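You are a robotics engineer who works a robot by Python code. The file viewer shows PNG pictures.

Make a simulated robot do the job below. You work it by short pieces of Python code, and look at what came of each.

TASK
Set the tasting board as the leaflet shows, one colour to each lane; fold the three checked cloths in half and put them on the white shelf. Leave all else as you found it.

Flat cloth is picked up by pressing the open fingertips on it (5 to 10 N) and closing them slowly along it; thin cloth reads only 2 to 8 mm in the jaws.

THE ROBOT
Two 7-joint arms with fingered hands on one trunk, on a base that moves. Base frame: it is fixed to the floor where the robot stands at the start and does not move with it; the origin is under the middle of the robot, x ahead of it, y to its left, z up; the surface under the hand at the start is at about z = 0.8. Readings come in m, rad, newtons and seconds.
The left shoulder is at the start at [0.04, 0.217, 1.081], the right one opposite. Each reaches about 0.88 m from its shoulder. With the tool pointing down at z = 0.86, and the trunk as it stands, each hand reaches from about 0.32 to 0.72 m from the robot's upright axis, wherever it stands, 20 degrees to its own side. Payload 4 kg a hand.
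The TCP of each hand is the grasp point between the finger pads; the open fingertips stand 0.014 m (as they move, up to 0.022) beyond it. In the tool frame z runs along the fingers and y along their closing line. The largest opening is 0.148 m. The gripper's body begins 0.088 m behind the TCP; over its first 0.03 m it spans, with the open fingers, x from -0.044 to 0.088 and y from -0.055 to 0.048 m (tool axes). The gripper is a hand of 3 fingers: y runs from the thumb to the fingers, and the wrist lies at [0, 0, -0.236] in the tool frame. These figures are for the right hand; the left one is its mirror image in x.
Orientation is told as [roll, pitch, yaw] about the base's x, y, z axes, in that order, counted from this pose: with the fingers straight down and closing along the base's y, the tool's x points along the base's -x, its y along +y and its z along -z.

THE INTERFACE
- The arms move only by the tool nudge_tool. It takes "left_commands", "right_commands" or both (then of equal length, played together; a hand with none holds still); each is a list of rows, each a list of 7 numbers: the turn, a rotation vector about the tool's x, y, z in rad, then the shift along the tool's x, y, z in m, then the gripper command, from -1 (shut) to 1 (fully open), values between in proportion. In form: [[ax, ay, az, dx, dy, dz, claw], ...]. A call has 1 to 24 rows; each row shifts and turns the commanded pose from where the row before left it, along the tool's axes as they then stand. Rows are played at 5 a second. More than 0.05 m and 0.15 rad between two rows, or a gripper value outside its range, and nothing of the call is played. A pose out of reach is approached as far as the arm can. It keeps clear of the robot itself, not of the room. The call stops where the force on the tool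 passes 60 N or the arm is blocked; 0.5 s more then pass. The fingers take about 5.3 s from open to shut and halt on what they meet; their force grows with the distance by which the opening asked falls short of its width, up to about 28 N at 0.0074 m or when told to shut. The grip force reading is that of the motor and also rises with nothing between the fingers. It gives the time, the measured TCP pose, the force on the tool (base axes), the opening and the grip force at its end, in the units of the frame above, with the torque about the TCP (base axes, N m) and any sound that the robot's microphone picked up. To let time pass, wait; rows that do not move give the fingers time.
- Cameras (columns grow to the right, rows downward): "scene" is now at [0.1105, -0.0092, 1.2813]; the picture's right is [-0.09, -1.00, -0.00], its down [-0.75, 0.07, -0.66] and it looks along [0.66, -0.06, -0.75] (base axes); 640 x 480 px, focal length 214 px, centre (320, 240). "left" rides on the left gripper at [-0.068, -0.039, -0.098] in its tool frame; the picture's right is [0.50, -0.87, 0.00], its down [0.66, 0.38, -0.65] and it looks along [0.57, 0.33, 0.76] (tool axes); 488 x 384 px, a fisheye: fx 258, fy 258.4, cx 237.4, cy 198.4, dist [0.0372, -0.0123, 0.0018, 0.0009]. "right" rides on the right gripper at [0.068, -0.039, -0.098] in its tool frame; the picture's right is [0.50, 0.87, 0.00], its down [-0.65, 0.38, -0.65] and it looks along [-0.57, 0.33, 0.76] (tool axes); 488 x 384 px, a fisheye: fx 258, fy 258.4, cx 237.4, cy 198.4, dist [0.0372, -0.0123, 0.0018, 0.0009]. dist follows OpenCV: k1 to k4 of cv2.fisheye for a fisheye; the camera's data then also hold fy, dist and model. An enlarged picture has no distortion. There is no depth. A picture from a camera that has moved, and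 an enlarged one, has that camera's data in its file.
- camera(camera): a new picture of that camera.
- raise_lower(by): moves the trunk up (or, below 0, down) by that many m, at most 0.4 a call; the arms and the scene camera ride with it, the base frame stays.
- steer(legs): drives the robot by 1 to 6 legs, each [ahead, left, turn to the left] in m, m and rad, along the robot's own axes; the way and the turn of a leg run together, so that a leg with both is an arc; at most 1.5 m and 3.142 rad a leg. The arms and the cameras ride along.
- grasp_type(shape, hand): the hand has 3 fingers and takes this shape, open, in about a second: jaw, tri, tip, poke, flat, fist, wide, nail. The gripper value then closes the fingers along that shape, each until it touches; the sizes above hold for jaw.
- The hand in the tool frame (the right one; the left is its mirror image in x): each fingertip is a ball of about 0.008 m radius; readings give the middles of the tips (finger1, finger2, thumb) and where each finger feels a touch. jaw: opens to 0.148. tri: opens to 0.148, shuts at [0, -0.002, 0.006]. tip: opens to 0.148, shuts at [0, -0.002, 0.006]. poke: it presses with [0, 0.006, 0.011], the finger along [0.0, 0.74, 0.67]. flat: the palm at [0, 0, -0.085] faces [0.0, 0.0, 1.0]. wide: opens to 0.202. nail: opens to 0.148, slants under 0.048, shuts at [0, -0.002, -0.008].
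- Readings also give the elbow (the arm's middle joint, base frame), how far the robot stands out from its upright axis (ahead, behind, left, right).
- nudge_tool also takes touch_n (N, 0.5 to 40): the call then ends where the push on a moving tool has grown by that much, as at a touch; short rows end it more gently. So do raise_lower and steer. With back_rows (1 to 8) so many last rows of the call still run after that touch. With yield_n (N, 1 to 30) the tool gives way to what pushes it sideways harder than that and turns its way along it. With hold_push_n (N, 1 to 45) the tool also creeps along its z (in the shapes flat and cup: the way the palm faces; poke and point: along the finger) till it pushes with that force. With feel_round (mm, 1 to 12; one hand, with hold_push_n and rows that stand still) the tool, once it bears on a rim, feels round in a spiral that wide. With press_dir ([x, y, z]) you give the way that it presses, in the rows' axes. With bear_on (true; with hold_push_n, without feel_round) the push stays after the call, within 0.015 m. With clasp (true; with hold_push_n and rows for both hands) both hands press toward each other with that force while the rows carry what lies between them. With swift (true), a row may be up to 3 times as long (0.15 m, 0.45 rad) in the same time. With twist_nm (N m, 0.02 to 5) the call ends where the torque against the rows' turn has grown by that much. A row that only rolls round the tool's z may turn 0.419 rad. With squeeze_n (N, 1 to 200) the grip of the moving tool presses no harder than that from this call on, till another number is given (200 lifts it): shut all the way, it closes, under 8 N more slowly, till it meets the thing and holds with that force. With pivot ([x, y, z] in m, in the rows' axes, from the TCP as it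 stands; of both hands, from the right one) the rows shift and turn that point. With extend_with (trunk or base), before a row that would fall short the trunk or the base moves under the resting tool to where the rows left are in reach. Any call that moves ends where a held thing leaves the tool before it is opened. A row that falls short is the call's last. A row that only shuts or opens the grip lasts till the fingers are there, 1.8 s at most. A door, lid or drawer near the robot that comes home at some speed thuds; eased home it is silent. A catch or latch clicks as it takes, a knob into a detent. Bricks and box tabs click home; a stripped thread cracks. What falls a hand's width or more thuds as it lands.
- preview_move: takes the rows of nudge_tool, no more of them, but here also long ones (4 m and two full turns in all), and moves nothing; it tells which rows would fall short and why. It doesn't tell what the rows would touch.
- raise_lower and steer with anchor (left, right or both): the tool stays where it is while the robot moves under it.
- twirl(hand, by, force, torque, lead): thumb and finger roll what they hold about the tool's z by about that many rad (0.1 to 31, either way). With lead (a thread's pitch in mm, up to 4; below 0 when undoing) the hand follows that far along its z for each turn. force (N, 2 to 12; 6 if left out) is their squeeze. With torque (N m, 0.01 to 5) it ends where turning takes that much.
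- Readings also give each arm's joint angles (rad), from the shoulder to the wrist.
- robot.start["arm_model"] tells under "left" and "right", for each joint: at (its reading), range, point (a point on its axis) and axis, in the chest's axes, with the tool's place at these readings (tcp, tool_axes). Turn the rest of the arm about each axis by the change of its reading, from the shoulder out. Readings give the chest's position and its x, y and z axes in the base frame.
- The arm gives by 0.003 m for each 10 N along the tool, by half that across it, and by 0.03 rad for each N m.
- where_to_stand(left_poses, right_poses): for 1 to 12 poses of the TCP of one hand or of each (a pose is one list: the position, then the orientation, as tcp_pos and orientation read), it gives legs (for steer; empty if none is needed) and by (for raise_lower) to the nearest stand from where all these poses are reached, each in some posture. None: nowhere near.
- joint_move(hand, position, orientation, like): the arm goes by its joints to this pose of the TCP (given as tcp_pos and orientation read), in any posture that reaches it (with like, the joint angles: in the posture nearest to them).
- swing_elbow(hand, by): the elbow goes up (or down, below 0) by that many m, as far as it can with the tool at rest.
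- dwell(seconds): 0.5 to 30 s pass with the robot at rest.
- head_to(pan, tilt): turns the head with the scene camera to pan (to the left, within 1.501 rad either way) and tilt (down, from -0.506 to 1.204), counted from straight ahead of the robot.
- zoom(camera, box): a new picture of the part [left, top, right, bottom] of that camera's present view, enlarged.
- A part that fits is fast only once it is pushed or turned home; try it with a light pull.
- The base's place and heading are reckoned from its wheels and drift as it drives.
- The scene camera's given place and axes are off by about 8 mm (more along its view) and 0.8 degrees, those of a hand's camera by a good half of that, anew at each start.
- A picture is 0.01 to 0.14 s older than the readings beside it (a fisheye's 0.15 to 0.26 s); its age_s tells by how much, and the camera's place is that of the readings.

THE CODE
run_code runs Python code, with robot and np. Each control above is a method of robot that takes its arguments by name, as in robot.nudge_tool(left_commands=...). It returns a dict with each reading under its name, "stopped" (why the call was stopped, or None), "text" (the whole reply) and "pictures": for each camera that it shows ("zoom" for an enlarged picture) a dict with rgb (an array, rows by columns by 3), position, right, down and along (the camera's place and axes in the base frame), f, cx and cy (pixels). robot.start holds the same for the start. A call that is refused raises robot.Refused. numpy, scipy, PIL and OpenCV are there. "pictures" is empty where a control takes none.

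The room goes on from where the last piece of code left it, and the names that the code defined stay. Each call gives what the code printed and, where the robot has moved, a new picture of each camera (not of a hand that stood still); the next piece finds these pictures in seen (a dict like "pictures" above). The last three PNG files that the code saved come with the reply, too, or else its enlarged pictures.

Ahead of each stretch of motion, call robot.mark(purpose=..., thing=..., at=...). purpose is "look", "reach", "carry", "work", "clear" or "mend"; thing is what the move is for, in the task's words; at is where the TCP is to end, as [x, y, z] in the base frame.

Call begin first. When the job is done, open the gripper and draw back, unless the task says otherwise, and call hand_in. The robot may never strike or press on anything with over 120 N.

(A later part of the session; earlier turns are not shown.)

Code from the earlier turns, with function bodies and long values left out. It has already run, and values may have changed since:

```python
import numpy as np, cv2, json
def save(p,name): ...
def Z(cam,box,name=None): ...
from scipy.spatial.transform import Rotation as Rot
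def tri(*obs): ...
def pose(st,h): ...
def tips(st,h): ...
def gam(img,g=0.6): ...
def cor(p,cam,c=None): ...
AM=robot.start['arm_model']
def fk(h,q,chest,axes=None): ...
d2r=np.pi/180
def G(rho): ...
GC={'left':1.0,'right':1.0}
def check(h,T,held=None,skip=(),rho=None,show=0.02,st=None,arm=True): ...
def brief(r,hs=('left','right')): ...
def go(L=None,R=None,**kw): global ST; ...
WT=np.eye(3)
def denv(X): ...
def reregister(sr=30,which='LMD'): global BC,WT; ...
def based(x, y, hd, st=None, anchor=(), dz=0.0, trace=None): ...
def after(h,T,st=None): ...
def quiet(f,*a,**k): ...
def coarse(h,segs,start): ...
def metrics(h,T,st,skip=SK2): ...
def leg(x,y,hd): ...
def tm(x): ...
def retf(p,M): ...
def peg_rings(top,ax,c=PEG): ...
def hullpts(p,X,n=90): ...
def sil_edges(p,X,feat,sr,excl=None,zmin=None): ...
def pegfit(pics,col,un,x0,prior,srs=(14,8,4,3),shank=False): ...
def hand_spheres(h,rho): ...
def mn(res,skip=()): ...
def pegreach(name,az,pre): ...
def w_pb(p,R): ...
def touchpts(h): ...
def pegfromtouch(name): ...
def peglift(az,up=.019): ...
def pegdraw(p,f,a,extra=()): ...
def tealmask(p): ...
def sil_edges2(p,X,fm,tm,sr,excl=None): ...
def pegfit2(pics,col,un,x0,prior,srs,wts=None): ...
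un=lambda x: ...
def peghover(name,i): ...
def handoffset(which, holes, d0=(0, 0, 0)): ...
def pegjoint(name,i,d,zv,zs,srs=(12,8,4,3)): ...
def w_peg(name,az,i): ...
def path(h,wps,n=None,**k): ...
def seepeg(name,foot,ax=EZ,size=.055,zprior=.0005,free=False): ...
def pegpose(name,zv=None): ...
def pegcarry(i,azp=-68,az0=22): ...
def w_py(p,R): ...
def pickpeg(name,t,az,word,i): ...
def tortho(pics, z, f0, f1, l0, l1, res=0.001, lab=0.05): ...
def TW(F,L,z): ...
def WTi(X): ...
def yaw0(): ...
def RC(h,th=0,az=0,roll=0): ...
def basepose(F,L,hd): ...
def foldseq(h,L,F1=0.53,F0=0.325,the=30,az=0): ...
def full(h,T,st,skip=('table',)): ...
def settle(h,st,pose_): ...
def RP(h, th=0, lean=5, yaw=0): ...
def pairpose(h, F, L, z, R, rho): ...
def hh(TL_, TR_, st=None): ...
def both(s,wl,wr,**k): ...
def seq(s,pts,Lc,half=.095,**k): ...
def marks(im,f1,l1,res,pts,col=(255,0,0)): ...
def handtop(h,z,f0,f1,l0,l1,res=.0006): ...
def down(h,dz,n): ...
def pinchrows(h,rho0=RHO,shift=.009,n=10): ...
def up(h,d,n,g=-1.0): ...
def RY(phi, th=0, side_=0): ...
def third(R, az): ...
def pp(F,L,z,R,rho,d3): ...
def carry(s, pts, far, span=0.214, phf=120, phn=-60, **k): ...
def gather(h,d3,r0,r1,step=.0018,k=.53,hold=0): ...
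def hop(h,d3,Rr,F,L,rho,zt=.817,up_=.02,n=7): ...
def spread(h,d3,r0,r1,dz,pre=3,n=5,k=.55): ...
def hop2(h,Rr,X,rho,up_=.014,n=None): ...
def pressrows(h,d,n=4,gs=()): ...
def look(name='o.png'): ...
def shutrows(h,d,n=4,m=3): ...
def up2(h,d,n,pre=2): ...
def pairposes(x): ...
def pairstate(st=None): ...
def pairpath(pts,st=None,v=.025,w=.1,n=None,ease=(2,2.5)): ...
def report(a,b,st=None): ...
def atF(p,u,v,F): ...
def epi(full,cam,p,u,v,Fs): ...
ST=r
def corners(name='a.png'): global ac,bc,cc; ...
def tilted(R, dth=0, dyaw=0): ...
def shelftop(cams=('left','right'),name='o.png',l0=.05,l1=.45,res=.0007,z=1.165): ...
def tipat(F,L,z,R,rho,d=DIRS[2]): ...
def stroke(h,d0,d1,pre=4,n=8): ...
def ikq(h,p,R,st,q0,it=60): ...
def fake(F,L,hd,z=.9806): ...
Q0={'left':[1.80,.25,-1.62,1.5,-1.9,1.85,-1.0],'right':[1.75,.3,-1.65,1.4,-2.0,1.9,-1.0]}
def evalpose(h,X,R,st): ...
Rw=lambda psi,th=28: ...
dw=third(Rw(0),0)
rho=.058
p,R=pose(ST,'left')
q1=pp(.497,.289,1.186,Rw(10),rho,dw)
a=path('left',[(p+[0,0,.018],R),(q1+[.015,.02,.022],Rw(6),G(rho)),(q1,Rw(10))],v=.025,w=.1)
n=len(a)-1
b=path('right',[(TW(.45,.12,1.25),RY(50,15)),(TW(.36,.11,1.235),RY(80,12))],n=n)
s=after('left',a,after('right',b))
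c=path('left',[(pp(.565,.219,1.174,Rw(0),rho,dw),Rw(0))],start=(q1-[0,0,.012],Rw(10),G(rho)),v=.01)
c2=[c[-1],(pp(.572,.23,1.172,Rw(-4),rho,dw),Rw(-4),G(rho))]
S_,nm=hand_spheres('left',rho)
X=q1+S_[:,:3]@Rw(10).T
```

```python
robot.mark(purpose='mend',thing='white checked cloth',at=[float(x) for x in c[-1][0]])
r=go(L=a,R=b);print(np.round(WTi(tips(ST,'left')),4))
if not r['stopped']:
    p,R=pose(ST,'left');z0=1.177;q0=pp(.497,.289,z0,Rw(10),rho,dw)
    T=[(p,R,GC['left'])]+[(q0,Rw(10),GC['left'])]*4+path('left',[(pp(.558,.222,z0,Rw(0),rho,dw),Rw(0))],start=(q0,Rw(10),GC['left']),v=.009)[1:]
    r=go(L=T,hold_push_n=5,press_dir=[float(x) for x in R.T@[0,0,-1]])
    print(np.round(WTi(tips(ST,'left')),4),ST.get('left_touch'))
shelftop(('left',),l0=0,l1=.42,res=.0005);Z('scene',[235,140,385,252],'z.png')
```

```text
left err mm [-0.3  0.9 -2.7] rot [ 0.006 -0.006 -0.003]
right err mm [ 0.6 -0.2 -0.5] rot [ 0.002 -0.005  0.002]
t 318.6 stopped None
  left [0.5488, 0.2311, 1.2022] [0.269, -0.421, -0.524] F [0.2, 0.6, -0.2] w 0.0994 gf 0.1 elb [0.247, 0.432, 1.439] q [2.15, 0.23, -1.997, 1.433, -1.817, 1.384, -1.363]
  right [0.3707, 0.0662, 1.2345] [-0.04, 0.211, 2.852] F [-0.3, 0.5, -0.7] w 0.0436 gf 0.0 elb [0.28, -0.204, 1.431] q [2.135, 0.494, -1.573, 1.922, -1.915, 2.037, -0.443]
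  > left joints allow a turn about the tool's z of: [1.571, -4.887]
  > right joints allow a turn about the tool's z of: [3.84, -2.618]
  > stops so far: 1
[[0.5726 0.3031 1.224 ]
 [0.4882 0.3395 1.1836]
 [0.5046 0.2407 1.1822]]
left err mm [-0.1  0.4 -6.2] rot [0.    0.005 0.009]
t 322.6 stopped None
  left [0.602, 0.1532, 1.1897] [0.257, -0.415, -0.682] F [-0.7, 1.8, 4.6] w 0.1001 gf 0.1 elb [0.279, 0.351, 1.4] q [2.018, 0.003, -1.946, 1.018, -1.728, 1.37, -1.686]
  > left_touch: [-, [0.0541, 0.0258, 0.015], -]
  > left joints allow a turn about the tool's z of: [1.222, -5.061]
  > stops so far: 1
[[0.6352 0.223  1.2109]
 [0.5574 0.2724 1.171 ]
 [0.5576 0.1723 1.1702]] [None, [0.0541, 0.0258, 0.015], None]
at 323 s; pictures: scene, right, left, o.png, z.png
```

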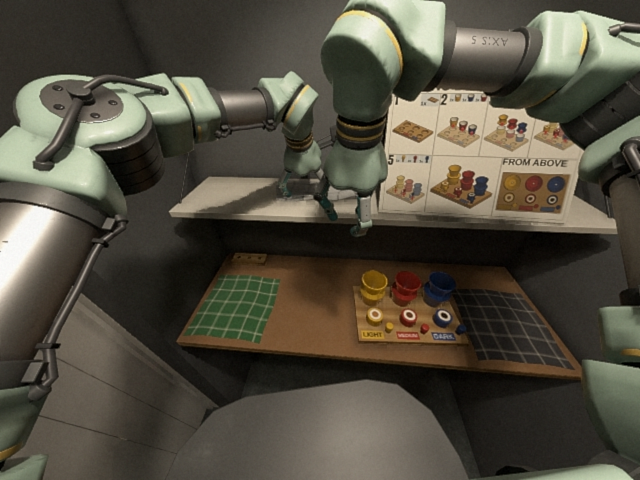

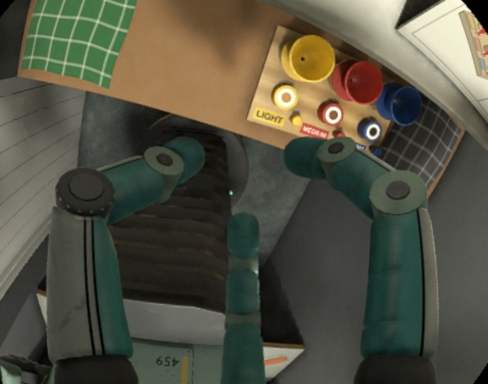

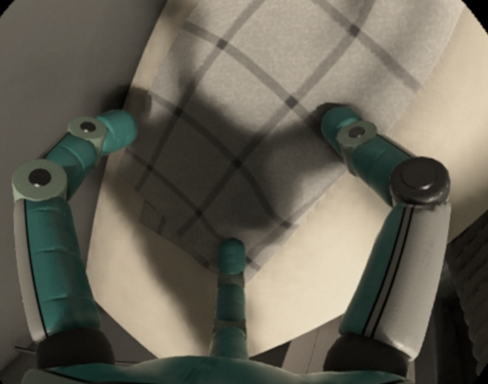

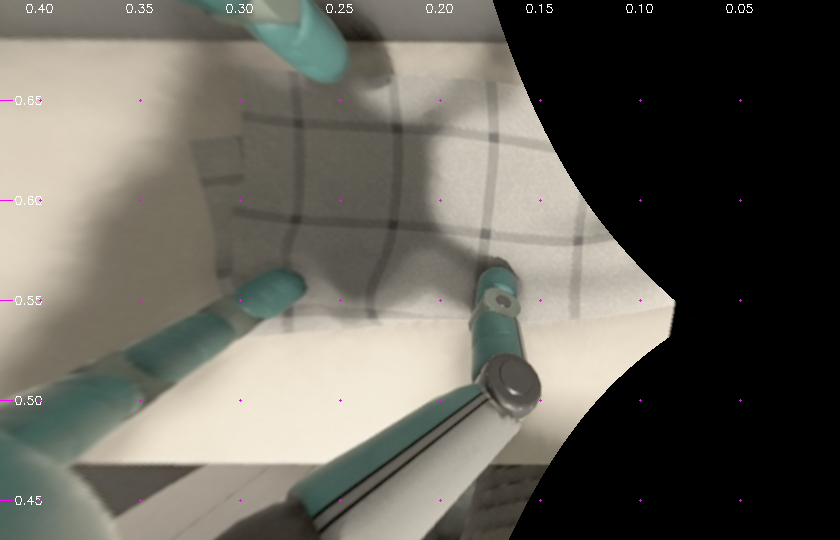

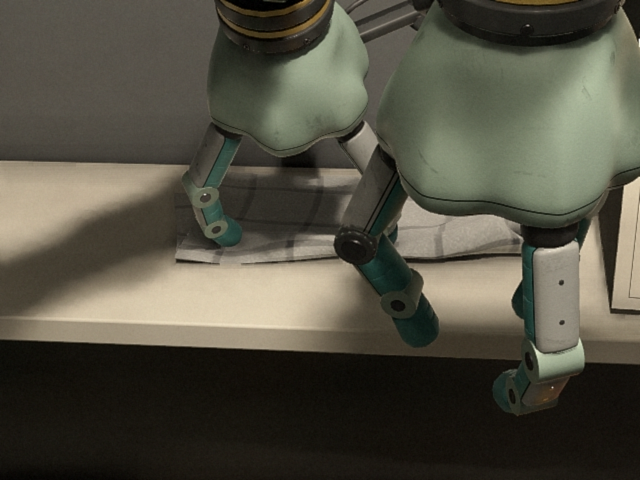

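```python
p,R=pose(ST,'left')
q2=pp(.519,.244,1.175,Rw(4),rho,dw)
a=path('left',[(p+[-.003,0,.02],R),(q2+[.003,0,.014],Rw(4)),(q2+[0,0,.003],Rw(4))],v=.014,w=.1);check('left',a)
r=go(L=a);print(np.round(WTi(tips(ST,'left')),4))
p,R=pose(ST,'left');z0=1.1715;q0=pp(.519,.244,z0,Rw(4),rho,dw)
T=[(p,R,GC['left'])]+[(q0,Rw(4),GC['left'])]*3+path('left',[(pp(.568,.244,z0,Rw(-6),rho,dw),Rw(-6))],start=(q0,Rw(4),GC['left']),v=.006)[1:]
r=go(L=T,hold_push_n=4,press_dir=[float(x) for x in R.T@[0,0,-1]])
print(np.round(WTi(tips(ST,'left')),4),ST.get('left_touch'))
shelftop(('left',),l0=0,l1=.42,res=.0005,z=1.163);Z('scene',[255,140,385,237],'z.png')
```

```text
left 8 rows {'shelf': (-0.0011, 'f1', 0)}
  q end [ 2.0947  0.1186 -1.9605  1.2788 -1.7734  1.369  -1.4886] elbow [0.2687 0.3926 1.4214] ikerr 0.0 q5-7 max [1.7734 1.4087 1.7251]
left err mm [ 0.4  0.2 -3.2] rot [-0.002  0.001 -0.006]
t 324.8 stopped None
  left [0.5663, 0.1808, 1.1937] [0.258, -0.419, -0.627] F [0.1, 0.8, 0.1] w 0.1004 gf 0.0 elb [0.264, 0.395, 1.424] q [2.091, 0.126, -1.96, 1.293, -1.78, 1.356, -1.477]
  > left joints allow a turn about the tool's z of: [1.396, -4.887]
  > stops so far: 1
[[0.5964 0.2495 1.2151]
 [0.5162 0.2944 1.1749]
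 [0.5219 0.1944 1.1742]]
left err mm [-1.4 -0.9 -0.8] rot [-0.001 -0.004  0.002]
t 328.2 stopped None
  left [0.6127, 0.1703, 1.1896] [0.262, -0.422, -0.796] F [-1.9, 0.8, 4.0] w 0.1001 gf 0.1 elb [0.281, 0.37, 1.393] q [1.995, 0.054, -1.923, 1.005, -1.7, 1.332, -1.841]
  > left_touch: [-, [0.0537, 0.0254, 0.0154], [0.0049, -0.0641, 0.0139]]
  > left joints allow a turn about the tool's z of: [1.047, -4.887]
  > stops so far: 1
[[0.6435 0.2352 1.2113]
 [0.572  0.2928 1.1707]
 [0.561  0.1933 1.1699]] [None, [0.0537, 0.0254, 0.0154], [0.0049, -0.0641, 0.0139]]
at 328 s; pictures: scene, left, o.png, z.png
```

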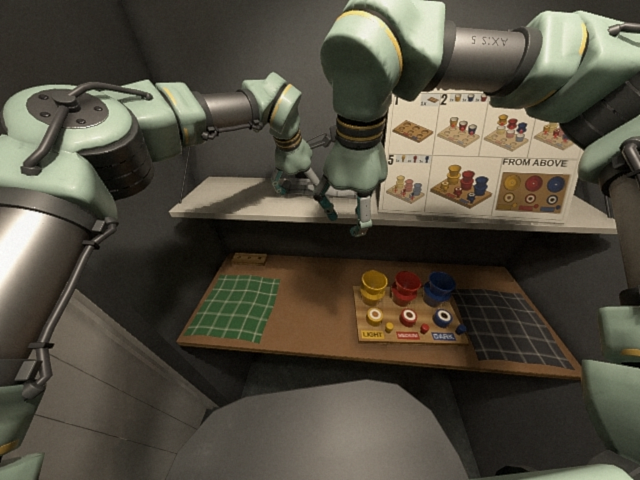

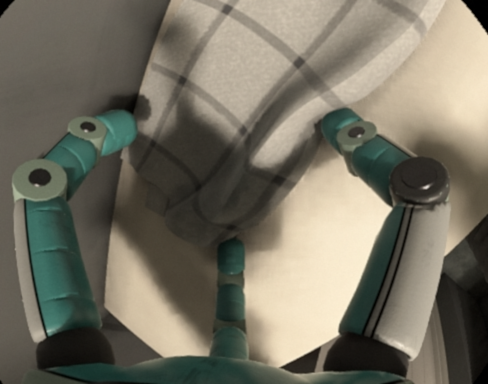

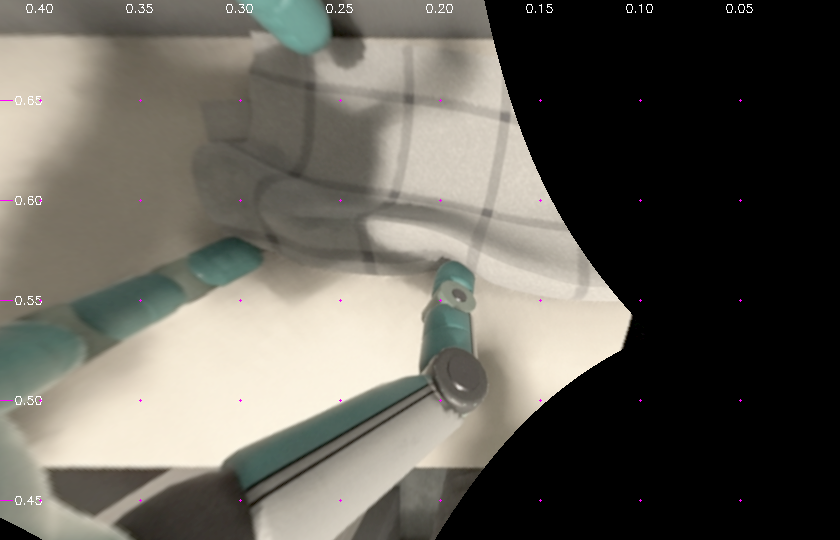

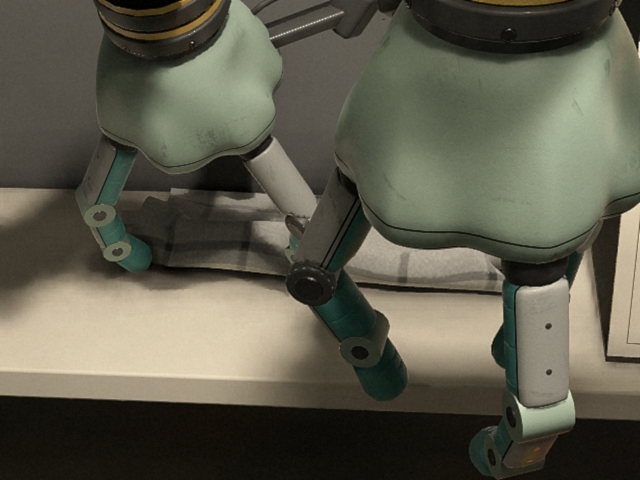

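```python
p,R=pose(ST,'left')
a=path('left',[(p+TW(-.02,0,.008)-TW(0,0,0),R),(TW(.555,.265,1.245),RY(-112,26))],v=.02,w=.1);check('left',a)
robot.mark(purpose='clear',thing='white checked cloth',at=[float(x) for x in a[-1][0]])
r=go(L=a)
shelftop(('left',),l0=0,l1=.42,res=.0005,z=1.163);Z('scene',[255,140,385,237],'z.png')
save(gam(Z('left',[60,0,444,300])['rgb']),'b.png')
```

```text
left 7 rows {'shelf': (-0.0014, 'f1', 0)}
  q end [ 2.1233  0.1038 -1.936   1.0669 -1.6708  1.4814 -1.6766] elbow [0.2639 0.3869 1.4308] ikerr 0.0 q5-7 max [1.7104 1.4814 1.8505]
left err mm [ 1.6  0.2 -1.9] rot [ 0.002 -0.001 -0.005]
t 330.0 stopped None
  left [0.5829, 0.1986, 1.2431] [0.183, -0.419, -0.541] F [0.4, 0.6, 0.0] w 0.1004 gf 0.1 elb [0.259, 0.389, 1.434] q [2.121, 0.11, -1.936, 1.079, -1.676, 1.47, -1.67]
  > left joints allow a turn about the tool's z of: [1.222, -4.712]
  > stops so far: 1
at 330 s; pictures: scene, left, o.png, z.png, b.png
```

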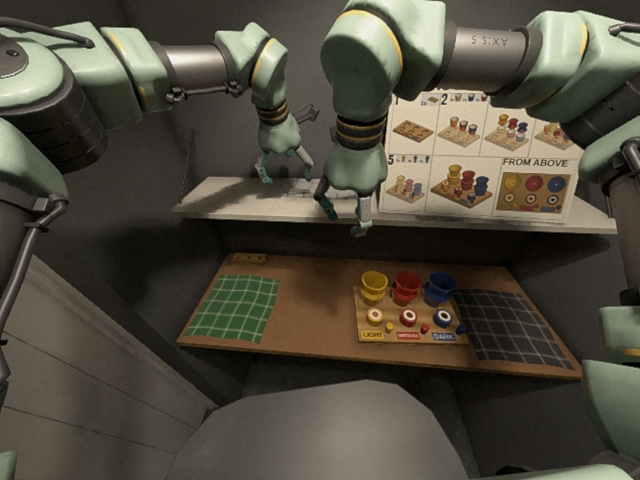

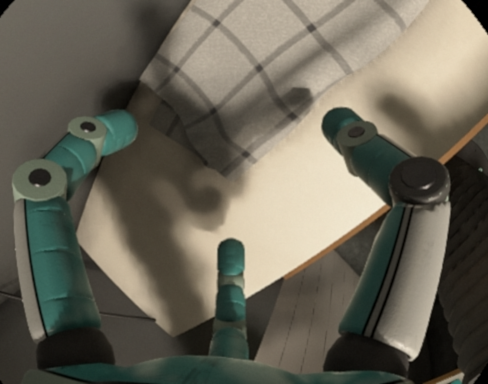

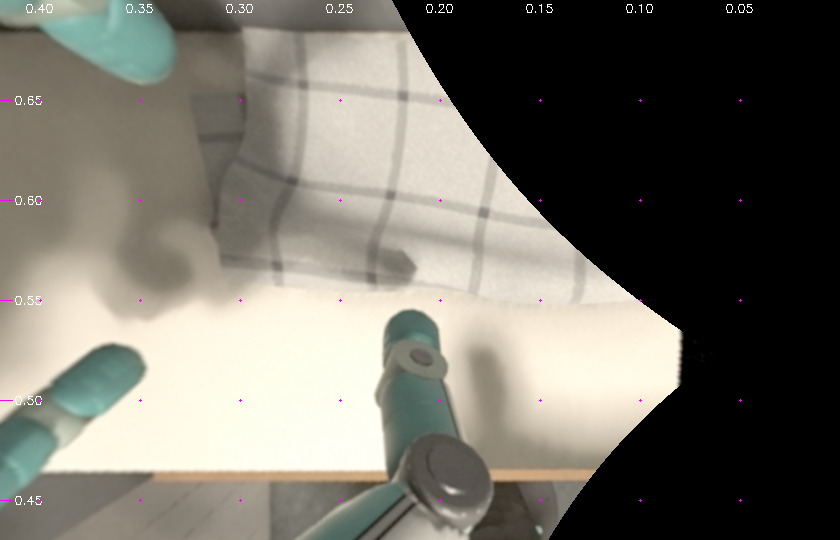

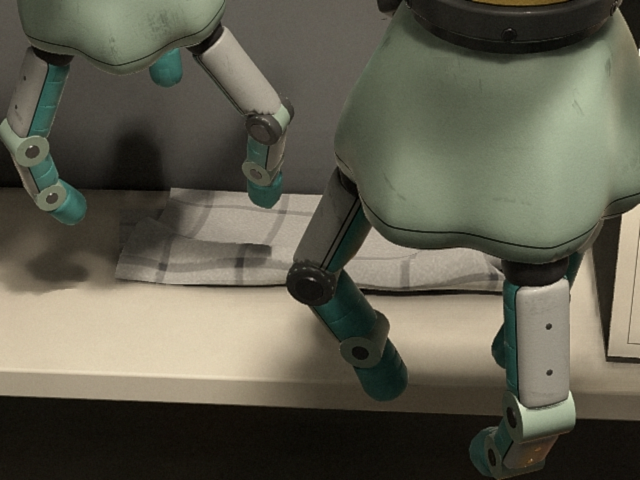

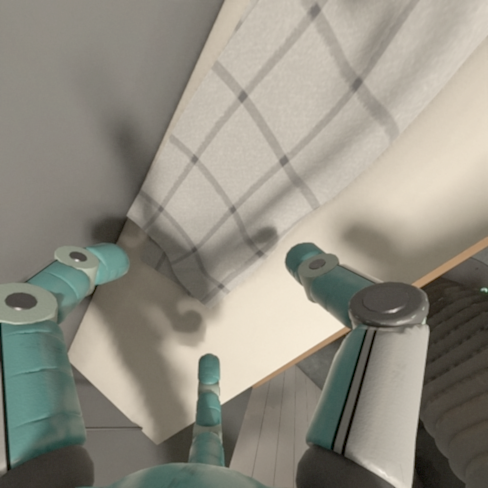

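```python
def leanR(phi,az,ang):
    # upright hand at roll phi, its wrist leaning by ang toward azimuth az (table axes)
    ax=Rot.from_euler('z',yaw0()+(az+90)*d2r).apply([1,0,0]);return Rot.from_rotvec(ax*ang*d2r).as_matrix()@RY(phi)
Rb=leanR(-120,25,7);db=third(Rb,0);rho=.058
for F,L,hd in [(-.04,.135,-.1),(-.02,.125,-.05),(-.01,.115,0),(0,.115,.05)]:
    tr=[];s2=based(*basepose(F,L,hd),anchor=('left','right'),trace=tr)
    q=tipat(.620,.311,1.18,Rb,rho,db);q3=tipat(.652,.309,1.171,Rb,rho,db)
    a=path('left',[(q+[0,0,.02],Rb),(q,Rb),(q3,Rb)],start=(*pose(s2,'left'),G(rho)),v=.02)
    P=(*pose(s2,'right'),0)
    print(F,L,hd,'\n L',metrics('left',a,s2),mn(quiet(check,'left',a,st=s2),('shelf',)),'\n R',full('right',[P,P],s2),hh(a,[P]*len(a),s2))
```

```text
-0.04 0.135 -0.1 
 L margins [0.63 0.76 0.34 0.81 1.06 0.86 0.7 ] q4 0.87-1.70 err 0.000 shelf 0.190 lwall 0.052 rwall 0.836 (0.0063, 'wall', 'f0') 
 R j4 0.62 q4 1.90-1.90 err 0.000 [(0.0918, 'leaflet', 'f0'), (0.1005, 'shelf', 'f0'), (0.2499, 'wall', 'cam')] (0.092, 'f2', 'cam', 0)
-0.02 0.125 -0.05 
 L margins [0.63 0.75 0.36 0.77 1.06 0.89 0.74] q4 0.95-1.75 err 0.000 shelf 0.194 lwall 0.051 rwall 0.837 (0.0063, 'wall', 'f0') 
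 R j4 0.54 q4 1.97-1.97 err 0.000 [(0.081, 'leaflet', 'elbow'), (0.1005, 'shelf', 'f0'), (0.2499, 'wall', 'cam')] (0.092, 'f2', 'cam', 0)
-0.01 0.115 0 
 L margins [0.64 0.72 0.38 0.77 1.07 0.89 0.72] q4 0.94-1.75 err 0.000 shelf 0.194 lwall 0.054 rwall 0.836 (0.0063, 'wall', 'f0') 
 R j4 0.50 q4 2.01-2.01 err 0.000 [(0.0587, 'leaflet', 'elbow'), (0.1005, 'shelf', 'f0'), (0.2499, 'wall', 'cam')] (0.092, 'f2', 'cam', 0)
0 0.115 0.05 
 L margins [0.65 0.67 0.4  0.77 1.09 0.89 0.72] q4 0.93-1.74 err 0.000 shelf 0.194 lwall 0.055 rwall 0.836 (0.0063, 'wall', 'f0') 
 R j4 0.44 q4 2.07-2.07 err 0.000 [(0.0383, 'leaflet', 'elbow'), (0.1005, 'shelf', 'f0'), (0.2488, 'wall', 'elbow')] (0.092, 'f2', 'cam', 0)
at 330 s; pictures: none, as the robot has not moved
```

```python
q=tipat(.620,.311,1.186,Rb,rho,db)
robot.mark(purpose='mend',thing='white checked cloth',at=[float(x) for x in q])
r=robot.steer(legs=[leg(*basepose(-.03,.13,-.07))],anchor='both');ST=r;brief(r);print(r['robot x, y, heading'])
reregister();print(WT)
shelftop(('left',),l0=.1,l1=.45,res=.0005,z=1.163)
```

```text
t 333.1 stopped None
  left [0.5824, 0.199, 1.2434] [0.18, -0.424, -0.541] F [0.5, 0.5, -0.3] w 0.1004 gf 0.1 elb [0.344, 0.46, 1.464] q [2.327, 0.555, -2.03, 1.723, -1.81, 1.508, -1.253]
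  right [0.3697, 0.0662, 1.2347] [-0.032, 0.209, 2.847] F [0.0, 0.5, -0.5] w 0.0436 gf 0.1 elb [0.28, -0.203, 1.443] q [2.121, 0.248, -1.463, 1.932, -1.852, 1.981, -0.403]
  > stops so far: 1
[-0.0083, 0.1313, -0.189]
drift mm/mrad [-0.2 -0.1  5. ] 8 pts rms 6.82
drift mm/mrad [ 0.2  0.  -3.8] 12 pts rms 0.21
[[ 1.     -0.0003 -0.0002]
 [ 0.0003  1.     -0.003 ]
 [ 0.      0.      1.    ]]
at 333 s; pictures: scene, o.png
```

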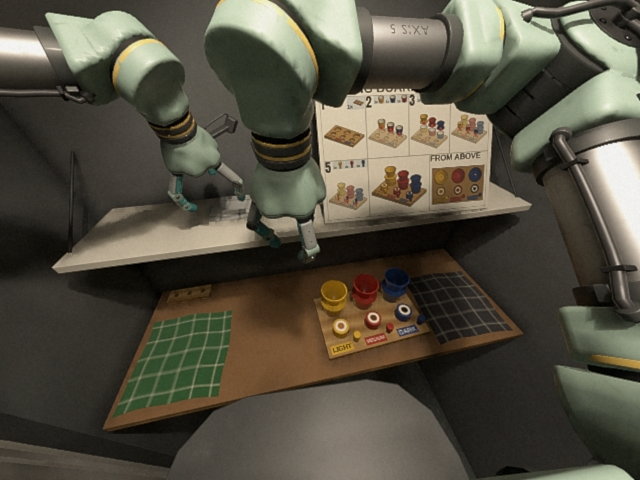

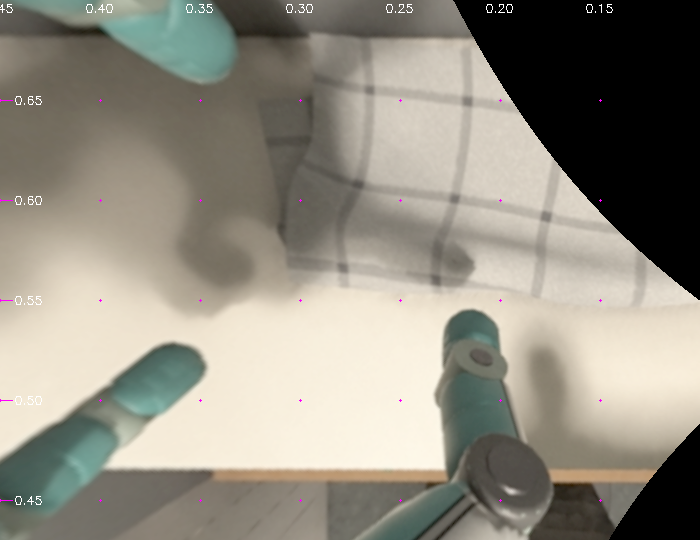

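```python
Rb=leanR(-120,25,7);q=tipat(.622,.3065,1.179,Rb,rho,db)
a=path('left',[(q+[-.005,0,.03],Rb),(q,Rb)],v=.02,w=.1);check('left',a,show=.03);print(full('left',a,ST),hh(a,[(*pose(ST,'right'),GC['right'])]*len(a)))
r=go(L=a);print(np.round(WTi(tips(ST,'left')),4))
pc=cor(robot.camera(camera='left')['pictures']['left'],'left')
save(marks(tortho([pc],1.163,.52,.70,.20,.40,res=.0003),.70,.40,.0003,WTi(tips(ST,'left'))[:,:2]),'o.png')
```

```text
left 10 rows {'shelf': (0.007, 'f0', 10)}
  q end [ 2.1424  0.4193 -2.1763  1.1006 -1.488   1.9446 -2.145 ] elbow [0.3932 0.4075 1.4193] ikerr 0.0 q5-7 max [1.8078 1.9961 2.1786]
j3 0.38 q4 1.08-1.72 err 0.000 [(0.0112, 'shelf', 'f0'), (0.0419, 'wall', 'wrist'), (0.0502, 'lwall', 'elbow')] (0.091, 'f2', 'cam', 0)
left err mm [ 0.9 -0.1  0.1] rot [-0.001  0.    -0.002]
t 336.0 stopped None
  left [0.5964, 0.239, 1.1915] [-0.101, 0.07, -0.641] F [0.3, -0.3, 0.2] w 0.1004 gf 0.1 elb [0.388, 0.409, 1.422] q [2.138, 0.424, -2.161, 1.101, -1.503, 1.948, -2.143]
  > left joints allow a turn about the tool's z of: [0.698, -5.236]
  > stops so far: 1
[[0.623  0.3065 1.1785]
 [0.5365 0.3569 1.1862]
 [0.5356 0.2569 1.1912]]
at 336 s; pictures: scene, left, o.png
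```

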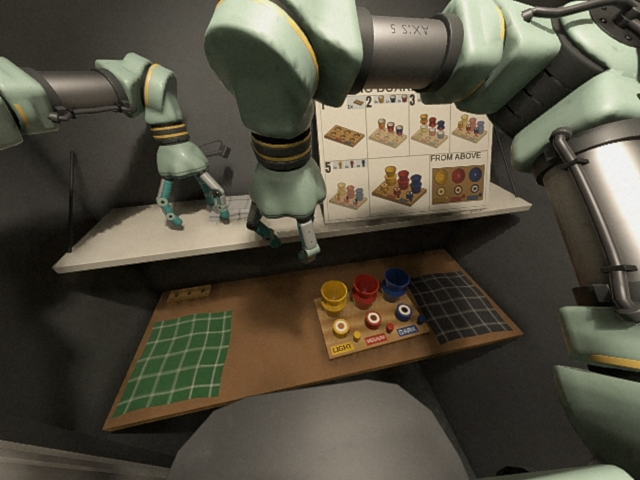

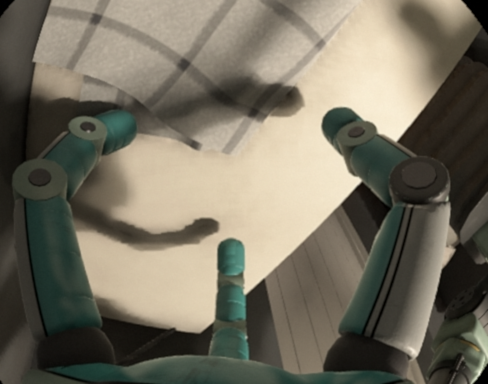

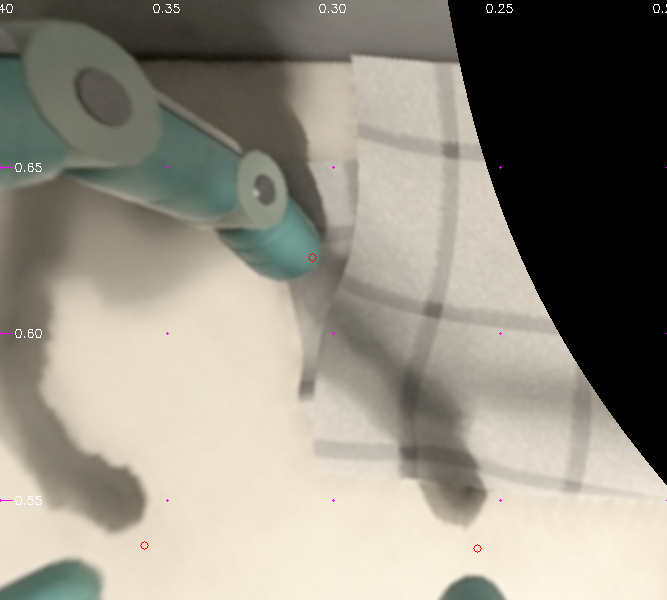

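```python
p,R=pose(ST,'left')
r=go(L=stroke('left',(0,-.002,-.006),(.027,-.001,0),pre=4,n=8),hold_push_n=3,press_dir=[float(x) for x in R.T@[0,0,-1]])
print(np.round(WTi(tips(ST,'left')),4),ST.get('left_touch'))
pc=cor(robot.camera(camera='left')['pictures']['left'],'left')
save(marks(tortho([pc],1.163,.52,.70,.20,.40,res=.0003),.70,.40,.0003,WTi(tips(ST,'left'))[:,:2]),'o.png')
Z('scene',[180,180,260,240],'z.png')
```

```text
left err mm [ 0.3 -0.9 -3.4] rot [-0.002 -0.004 -0.   ]
t 338.9 stopped None
  left [0.6232, 0.2321, 1.1821] [-0.1, 0.066, -0.641] F [-1.1, -0.1, 2.8] w 0.1004 gf 0.1 elb [0.401, 0.38, 1.406] q [2.075, 0.349, -2.18, 0.92, -1.508, 1.983, -2.253]
  > left joints allow a turn about the tool's z of: [0.698, -5.236]
  > stops so far: 1
[[0.6509 0.3016 1.1699]
 [0.564  0.353  1.1767]
 [0.563  0.253  1.1817]] None
at 339 s; pictures: scene, left, o.png, z.png
```

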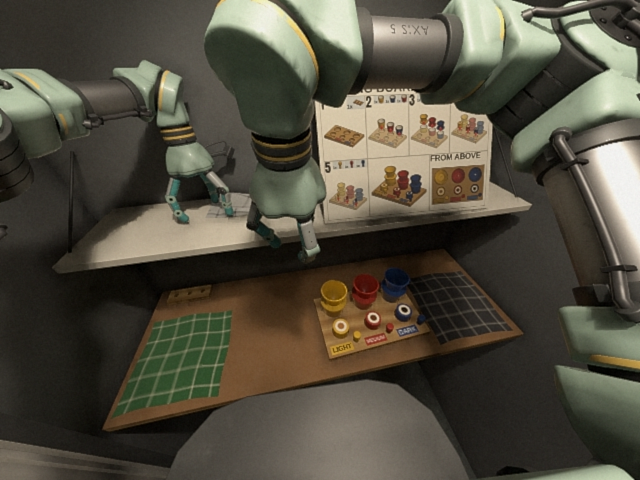

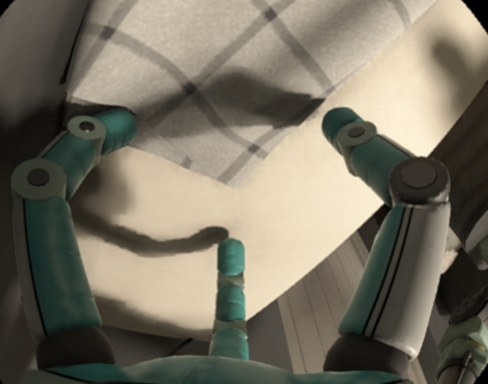

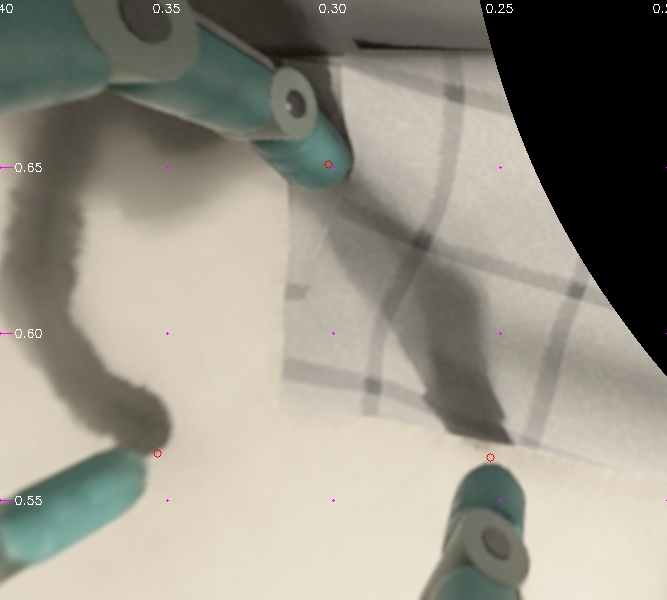

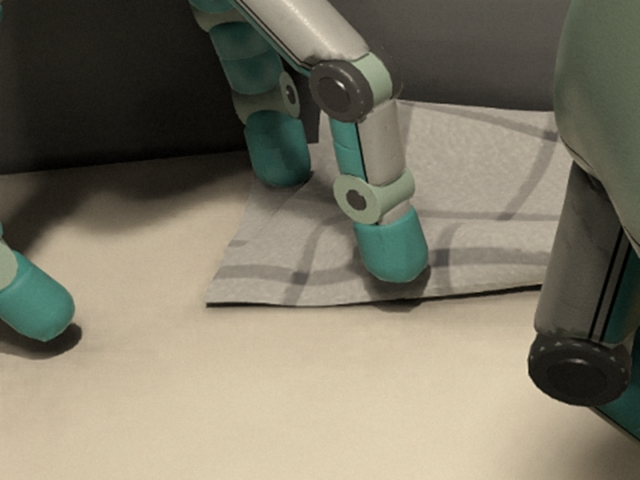

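```python
p,R=pose(ST,'left')
a=path('left',[(p+[0,0,.02],R),(TW(.555,.335,1.25),RY(-118,18))],v=.02,w=.1);check('left',a)
robot.mark(purpose='clear',thing='white checked cloth',at=[float(x) for x in a[-1][0]])
r=go(L=a)
shelftop(('left',),l0=.1,l1=.45,res=.0005,z=1.163);Z('scene',[180,180,260,240],'z.png')
save(gam(Z('left',[60,0,360,240])['rgb']),'b.png')
```

```text
left 8 rows {'shelf': (-0.0021, 'f0', 0), 'wall': (0.0081, 'f0', 2)}
  q end [ 2.3621  0.6382 -2.1047  1.5842 -1.693   1.6332 -1.6735] elbow [0.3373 0.49   1.4569] ikerr 0.0 q5-7 max [1.693  2.0466 2.318 ]
left err mm [-0.1 -0.4 -0.9] rot [0.001 0.004 0.   ]
t 341.0 stopped None
  left [0.5886, 0.2677, 1.2491] [0.15, -0.272, -0.621] F [0.6, 0.2, -0.5] w 0.1008 gf 0.0 elb [0.333, 0.49, 1.459] q [2.354, 0.641, -2.091, 1.585, -1.703, 1.642, -1.674]
  > left joints allow a turn about the tool's z of: [1.222, -4.712]
  > stops so far: 1
at 341 s; pictures: scene, left, o.png, z.png, b.png
```

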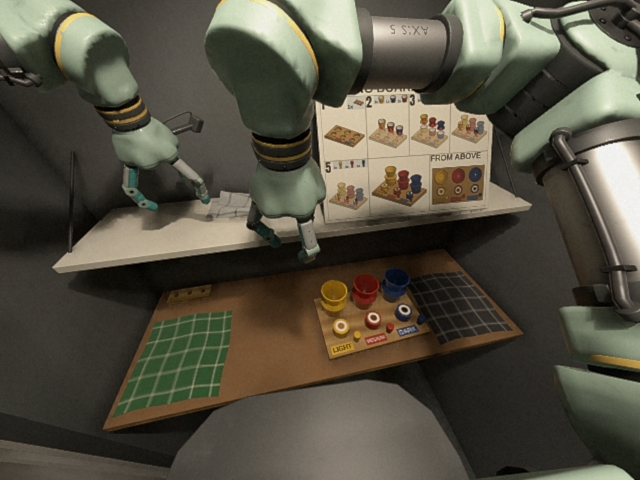

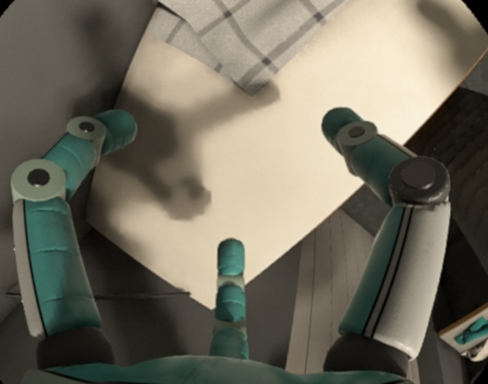

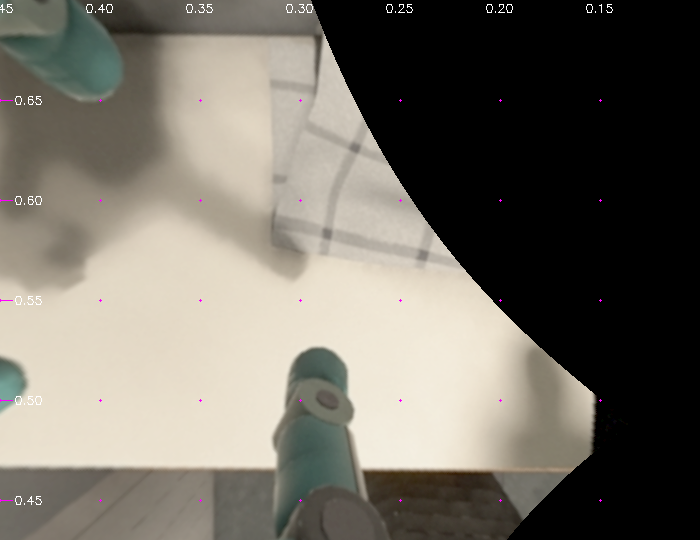

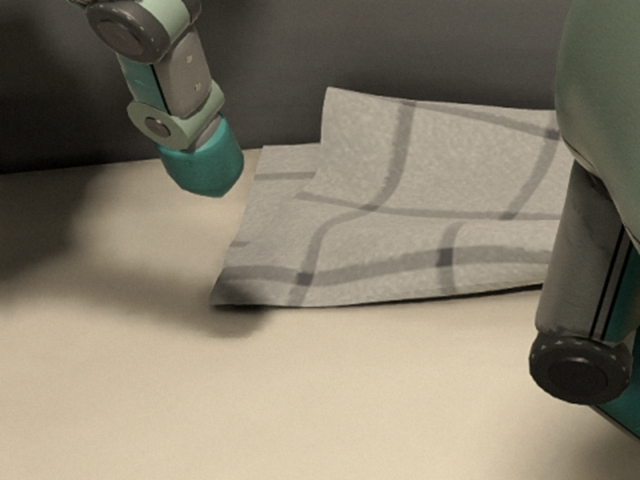

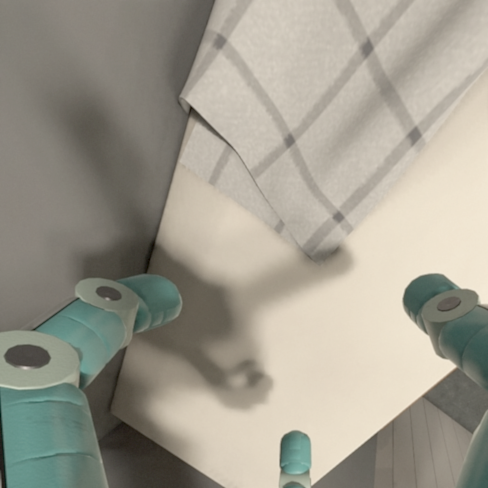

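```python
cc=cor(Z('scene',[180,180,260,240]),'scene');b_=Z('left',[110,0,230,120]);bc=cor(b_,'left');save(gam(b_['rgb']),'b.png')
bq=cor(Z('left',[60,0,360,240]),'left');print(bq['rgb'].shape)
for nm_,u1,u2 in (('top corner/apex',(328,88),(180,100)),('bottom corner',(262,146),(177,161)),('crease end',(211,302),(318,263))):
    X,e=tri((cc,*u1),(bq,*u2));print(nm_,np.round(WTi(X),4),e)
```

```text
(488, 488, 3)
top corner/apex [0.6734 0.2862 1.1861] [0.0009, 0.0009]
bottom corner [0.6819 0.3163 1.1628] [0.0004, 0.0004]
crease end [0.5786 0.3134 1.1637] [0.0002, 0.0002]
at 341 s; pictures: b.png
```

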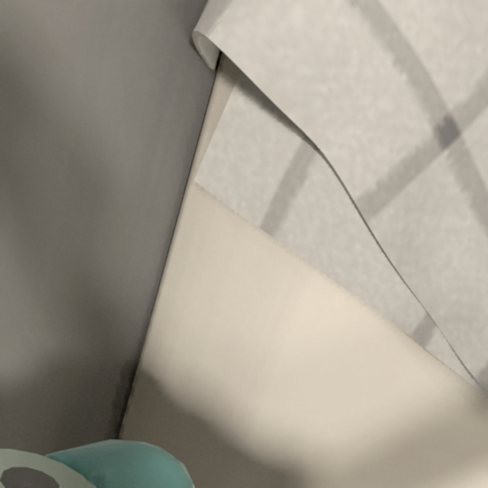

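```python
print(WTi(pose(ST,'left')[0]),WTi(pose(ST,'right')[0]))
a=path('left',[(TW(.46,.33,1.25),RY(-105,18),G(.048)),(TW(.385,.315,1.225),RY(-108,10),G(.037))],v=.035);n=len(a)-1
b=path('right',[(TW(.37,.11,1.215),RY(74,8),G(.037))],n=n)
report(a,b);s1=after('left',a,after('right',b))
def seg(h,st,wps): 
    T=coarse(h,[wps],(*pose(st,h),0));return T,after(h,T,st)
for F,L,hd in [(-.06,.11,.25),(-.05,.10,.3),(-.04,.10,.35),(-.03,.09,.4),(-.06,.13,.35),(-.08,.14,.35)]:
    s2=based(*basepose(F,L,hd),st=s1);P=(*pose(s2,'left'),0);w0=metrics('left',[P,P],s2).split('lwall')[1][:6]
    s3=based(*basepose(F,L,hd),st=s2,dz=-.27)
    Tr,s4=seg('right',s3,[(TW(.43,.353,.83),RY(90)),(TW(.43,.27,.825),RY(90)),(TW(.37,.30,.97),RY(90,20))])
    Tl,s4=seg('left',s4,[(TW(.43,.478,.83),RY(-90)),(TW(.43,.45,.82),RY(-90)),(TW(.37,.48,.97),RY(-90,20))])
    s5=based(*basepose(F,L,hd),st=s4,dz=.22)
    Tr2,_=seg('right',s5,[(TW(.45,.335,1.19),RY(90,28)),(TW(.585,.335,1.187),RY(90,32))]);Tl2,_=seg('left',s5,[(TW(.45,.515,1.19),RY(-90,28)),(TW(.585,.515,1.187),RY(-90,32))])
    print(F,L,hd,'turn lwall',w0,np.round(WTi(pose(s2,'left')[0]),2),np.round(WTi(pose(s2,'right')[0]),2))
    print('  R',metrics('right',Tr,s3),'\n  L',metrics('left',Tl,s3),'\n  R',metrics('right',Tr2,s5),mn(quiet(check,'right',Tr2,st=s5),('shelf',)),'\n  L',metrics('left',Tl2,s5))
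```

```text
[0.555  0.3346 1.2491] [0.3606 0.1101 1.2344]
11 rows; L j4 0.38 q4 1.58-2.13 err 0.000 [(-0.0049, 'lwall', 'elbow'), (0.0682, 'shelf', 'f1'), (0.0798, 'wall', 'f0')] 
   R j4 0.58 q4 1.88-1.93 err 0.000 [(0.0818, 'leaflet', 'f0'), (0.0819, 'shelf', 'f0'), (0.2286, 'wall', 'cam')] 
   hands (0.068, 'f2', 'f2', 10) max step [0.024, 0.054, 0.002, 0.014]
-0.06 0.11 0.25 turn lwall  0.090 [0.27 0.41 1.23] [0.32 0.22 1.22]
  R margins [0.8  0.25 0.86 0.63 0.88 0.89 2.22] q4 1.01-1.88 err 0.000 shelf 0.030 lwall 0.261 rwall 0.448 
  L margins [0.48 0.96 0.43 0.38 1.16 1.13 1.41] q4 1.43-2.13 err 0.000 shelf 0.053 lwall 0.032 rwall 0.969 
  R margins [0.8  0.19 0.74 0.66 0.79 0.89 2.04] q4 0.70-1.54 err 0.000 shelf 0.156 lwall 0.272 rwall 0.535 (0.0548, 'wall', 'f0') 
  L margins [0.56 0.88 0.51 0.68 1.14 1.28 1.3 ] q4 1.02-1.84 err 0.000 shelf 0.177 lwall 0.021 rwall 1.039
-0.05 0.1 0.3 turn lwall  0.096 [0.26 0.42 1.23] [0.32 0.22 1.22]
  R margins [0.8  0.3  0.87 0.63 0.88 0.87 2.29] q4 1.08-1.88 err 0.000 shelf 0.013 lwall 0.262 rwall 0.459 
  L margins [0.48 0.92 0.44 0.38 1.17 1.13 1.38] q4 1.41-2.13 err 0.000 shelf 0.053 lwall 0.039 rwall 0.971 
  R margins [0.8  0.25 0.73 0.77 0.77 0.87 2.12] q4 0.81-1.57 err 0.000 shelf 0.151 lwall 0.273 rwall 0.538 (0.0548, 'wall', 'f0') 
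  L margins [0.58 0.84 0.53 0.7  1.16 1.3  1.26] q4 0.98-1.82 err 0.000 shelf 0.177 lwall 0.027 rwall 1.037
-0.04 0.1 0.35 turn lwall  0.092 [0.26 0.44 1.23] [0.33 0.24 1.22]
  R margins [0.79 0.37 0.88 0.63 0.87 0.85 2.37] q4 1.18-1.88 err 0.000 shelf -0.006 lwall 0.262 rwall 0.481 
  L margins [0.48 0.88 0.46 0.38 1.18 1.13 1.37] q4 1.40-2.13 err 0.000 shelf 0.053 lwall 0.040 rwall 0.983 
  R margins [0.79 0.35 0.73 0.88 0.75 0.85 2.21] q4 0.96-1.63 err 0.000 shelf 0.148 lwall 0.274 rwall 0.541 (0.05, 'leaflet', 'elbow') 
  L margins [0.61 0.79 0.56 0.7  1.18 1.32 1.25] q4 0.97-1.81 err 0.000 shelf 0.177 lwall 0.028 rwall 1.037
-0.03 0.09 0.4 turn lwall  0.100 [0.25 0.44 1.23] [0.33 0.25 1.22]
  R margins [0.79 0.41 0.88 0.63 0.87 0.83 2.44] q4 1.23-1.88 err 0.000 shelf -0.022 lwall 0.262 rwall 0.493 
  L margins [0.48 0.84 0.46 0.38 1.2  1.13 1.34] q4 1.38-2.13 err 0.000 shelf 0.053 lwall 0.048 rwall 0.984 
  R margins [0.79 0.4  0.71 0.86 0.74 0.83 2.26] q4 1.03-1.65 err 0.000 shelf 0.146 lwall 0.274 rwall 0.545 (0.036, 'leaflet', 'elbow') 
  L margins [0.63 0.74 0.57 0.73 1.2  1.33 1.2 ] q4 0.93-1.79 err 0.000 shelf 0.176 lwall 0.034 rwall 1.035
-0.06 0.13 0.35 turn lwall  0.062 [0.24 0.47 1.23] [0.31 0.27 1.22]
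  R margins [0.8  0.46 0.87 0.63 0.86 0.85 2.35] q4 1.24-1.88 err 0.000 shelf 0.006 lwall 0.262 rwall 0.503 
  L margins [0.48 0.77 0.48 0.38 1.19 1.13 1.41] q4 1.34-2.13 err 0.000 shelf 0.056 lwall 0.038 rwall 1.006 
  R margins [0.8  0.43 0.73 0.82 0.73 0.85 2.19] q4 1.02-1.70 err 0.000 shelf 0.151 lwall 0.273 rwall 0.540 (0.0548, 'wall', 'f0') 
  L margins [0.64 0.7  0.58 0.74 1.18 1.34 1.26] q4 0.89-1.78 err 0.000 shelf 0.176 lwall 0.023 rwall 1.039
-0.08 0.14 0.35 turn lwall  0.052 [0.22 0.48 1.23] [0.29 0.28 1.22]
  R margins [0.8  0.48 0.86 0.63 0.86 0.86 2.29] q4 1.21-1.88 err 0.000 shelf 0.024 lwall 0.262 rwall 0.504 
  L margins [0.48 0.72 0.48 0.38 1.21 1.13 1.35] q4 1.23-2.13 err 0.000 shelf 0.057 lwall 0.042 rwall 1.005 
  R margins [0.8  0.44 0.73 0.83 0.73 0.86 2.13] q4 0.96-1.68 err 0.000 shelf 0.154 lwall 0.273 rwall 0.537 (0.0548, 'wall', 'f0') 
  L margins [0.66 0.61 0.59 0.69 1.19 1.35 1.18] q4 0.73-1.71 err 0.000 shelf 0.175 lwall 0.027 rwall 1.036
at 341 s; pictures: none, as the robot has not moved
```

```python
tg=basepose(-.07,.125,.31);tr=[];s2=based(*tg,anchor=('left',),trace=tr)
for s in tr[1::2]:
    Pl=(*pose(s,'left'),GC['left']);Pr=(*pose(s,'right'),GC['right'])
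    print(full('left',[Pl,Pl],s),'|',full('right',[Pr,Pr],s),hh([Pl],[Pr],s))
print(np.round(WTi(pose(s2,'right')[0]),3))
a=path('left',[(TW(.46,.385,1.25),RY(-105,18),G(.048)),(TW(.345,.445,1.225),RY(-90,10),G(.037))],start=(*pose(s2,'left'),GC['left']),v=.035);n=len(a)-1
b=path('right',[(TW(.335,.255,1.215),RY(90,8),G(.037))],n=n,start=(*pose(s2,'right'),GC['right']))
report(a,b,s2);s3=after('left',a,after('right',b,s2))
tr=[];s4=based(*tg,st=s3,dz=-.28,trace=tr)
for s in tr[1::2]:
    Pl=(*pose(s,'left'),0);Pr=(*pose(s,'right'),0);print(full('left',[Pl,Pl],s),'|',full('right',[Pr,Pr],s))
```

```text
j3 0.52 q4 1.43-1.43 err 0.000 [(0.0432, 'lwall', 'elbow'), (0.0682, 'shelf', 'f1'), (0.0798, 'wall', 'f0')] | j4 0.58 q4 1.93-1.93 err 0.000 [(0.0826, 'leaflet', 'elbow'), (0.1084, 'shelf', 'f0'), (0.2633, 'wall', 'cam')] (0.125, 'f2', 'cam', 0)
j3 0.55 q4 1.25-1.25 err 0.000 [(0.0682, 'shelf', 'f1'), (0.0693, 'lwall', 'elbow'), (0.0798, 'wall', 'f0')] | j4 0.58 q4 1.93-1.93 err 0.000 [(0.0703, 'leaflet', 'elbow'), (0.1187, 'shelf', 'f0'), (0.2808, 'wall', 'elbow')] (0.112, 'f2', 'cam', 0)
j3 0.58 q4 1.04-1.04 err 0.000 [(0.0682, 'shelf', 'f1'), (0.0798, 'wall', 'f0'), (0.1014, 'lwall', 'elbow')] | j4 0.58 q4 1.93-1.93 err 0.000 [(0.0615, 'leaflet', 'elbow'), (0.1314, 'shelf', 'f0'), (0.272, 'wall', 'elbow')] (0.103, 'fore', 'cam', 0)
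j2 0.39 q4 0.75-0.75 err 0.000 [(0.0682, 'shelf', 'f1'), (0.0798, 'wall', 'f0'), (0.1433, 'lwall', 'elbow')] | j4 0.58 q4 1.93-1.93 err 0.000 [(0.0565, 'leaflet', 'elbow'), (0.1481, 'shelf', 'f0'), (0.267, 'wall', 'elbow')] (0.058, 'fore', 'cam', 0)
[0.294 0.249 1.234]
11 rows; L j2 0.39 q4 0.75-1.76 err 0.000 [(0.0682, 'shelf', 'f1'), (0.0798, 'wall', 'f0'), (0.0914, 'lwall', 'fore')] 
   R j4 0.58 q4 1.77-1.93 err 0.000 [(0.0488, 'leaflet', 'elbow'), (0.1043, 'shelf', 'f0'), (0.2593, 'wall', 'elbow')] 
   hands (0.033, 'f2', 'cam', 6) max step [0.03, 0.064, 0.005, 0.025]
j3 0.56 q4 1.76-1.76 err 0.000 [(0.0739, 'shelf', 'f0'), (0.0923, 'lwall', 'fore'), (0.2665, 'wall', 'cam')] | j2 0.63 q4 1.77-1.77 err 0.000 [(0.0488, 'leaflet', 'elbow'), (0.0797, 'shelf', 'f0'), (0.2593, 'wall', 'elbow')]
j3 0.56 q4 1.76-1.76 err 0.000 [(0.0549, 'shelf', 'cam'), (0.0923, 'lwall', 'fore'), (0.2665, 'wall', 'cam')] | j2 0.63 q4 1.77-1.77 err 0.000 [(0.0488, 'leaflet', 'elbow'), (0.0546, 'shelf', 'cam'), (0.2593, 'wall', 'elbow')]
j3 0.56 q4 1.76-1.76 err 0.000 [(0.0444, 'shelf', 'cam'), (0.0923, 'lwall', 'fore'), (0.2665, 'wall', 'cam')] | j2 0.63 q4 1.77-1.77 err 0.000 [(0.0483, 'shelf', 'elbow'), (0.0488, 'leaflet', 'elbow'), (0.2245, 'dy', 'f0')]
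j3 0.56 q4 1.76-1.76 err 0.000 [(0.0841, 'shelf', 'cam'), (0.0923, 'lwall', 'fore'), (0.2563, 'holder', 'f0')] | j2 0.63 q4 1.77-1.77 err 0.000 [(0.036, 'shelf', 'elbow'), (0.0497, 'leaflet', 'elbow'), (0.1646, 'dy', 'elbow')]
at 341 s; pictures: none, as the robot has not moved
```

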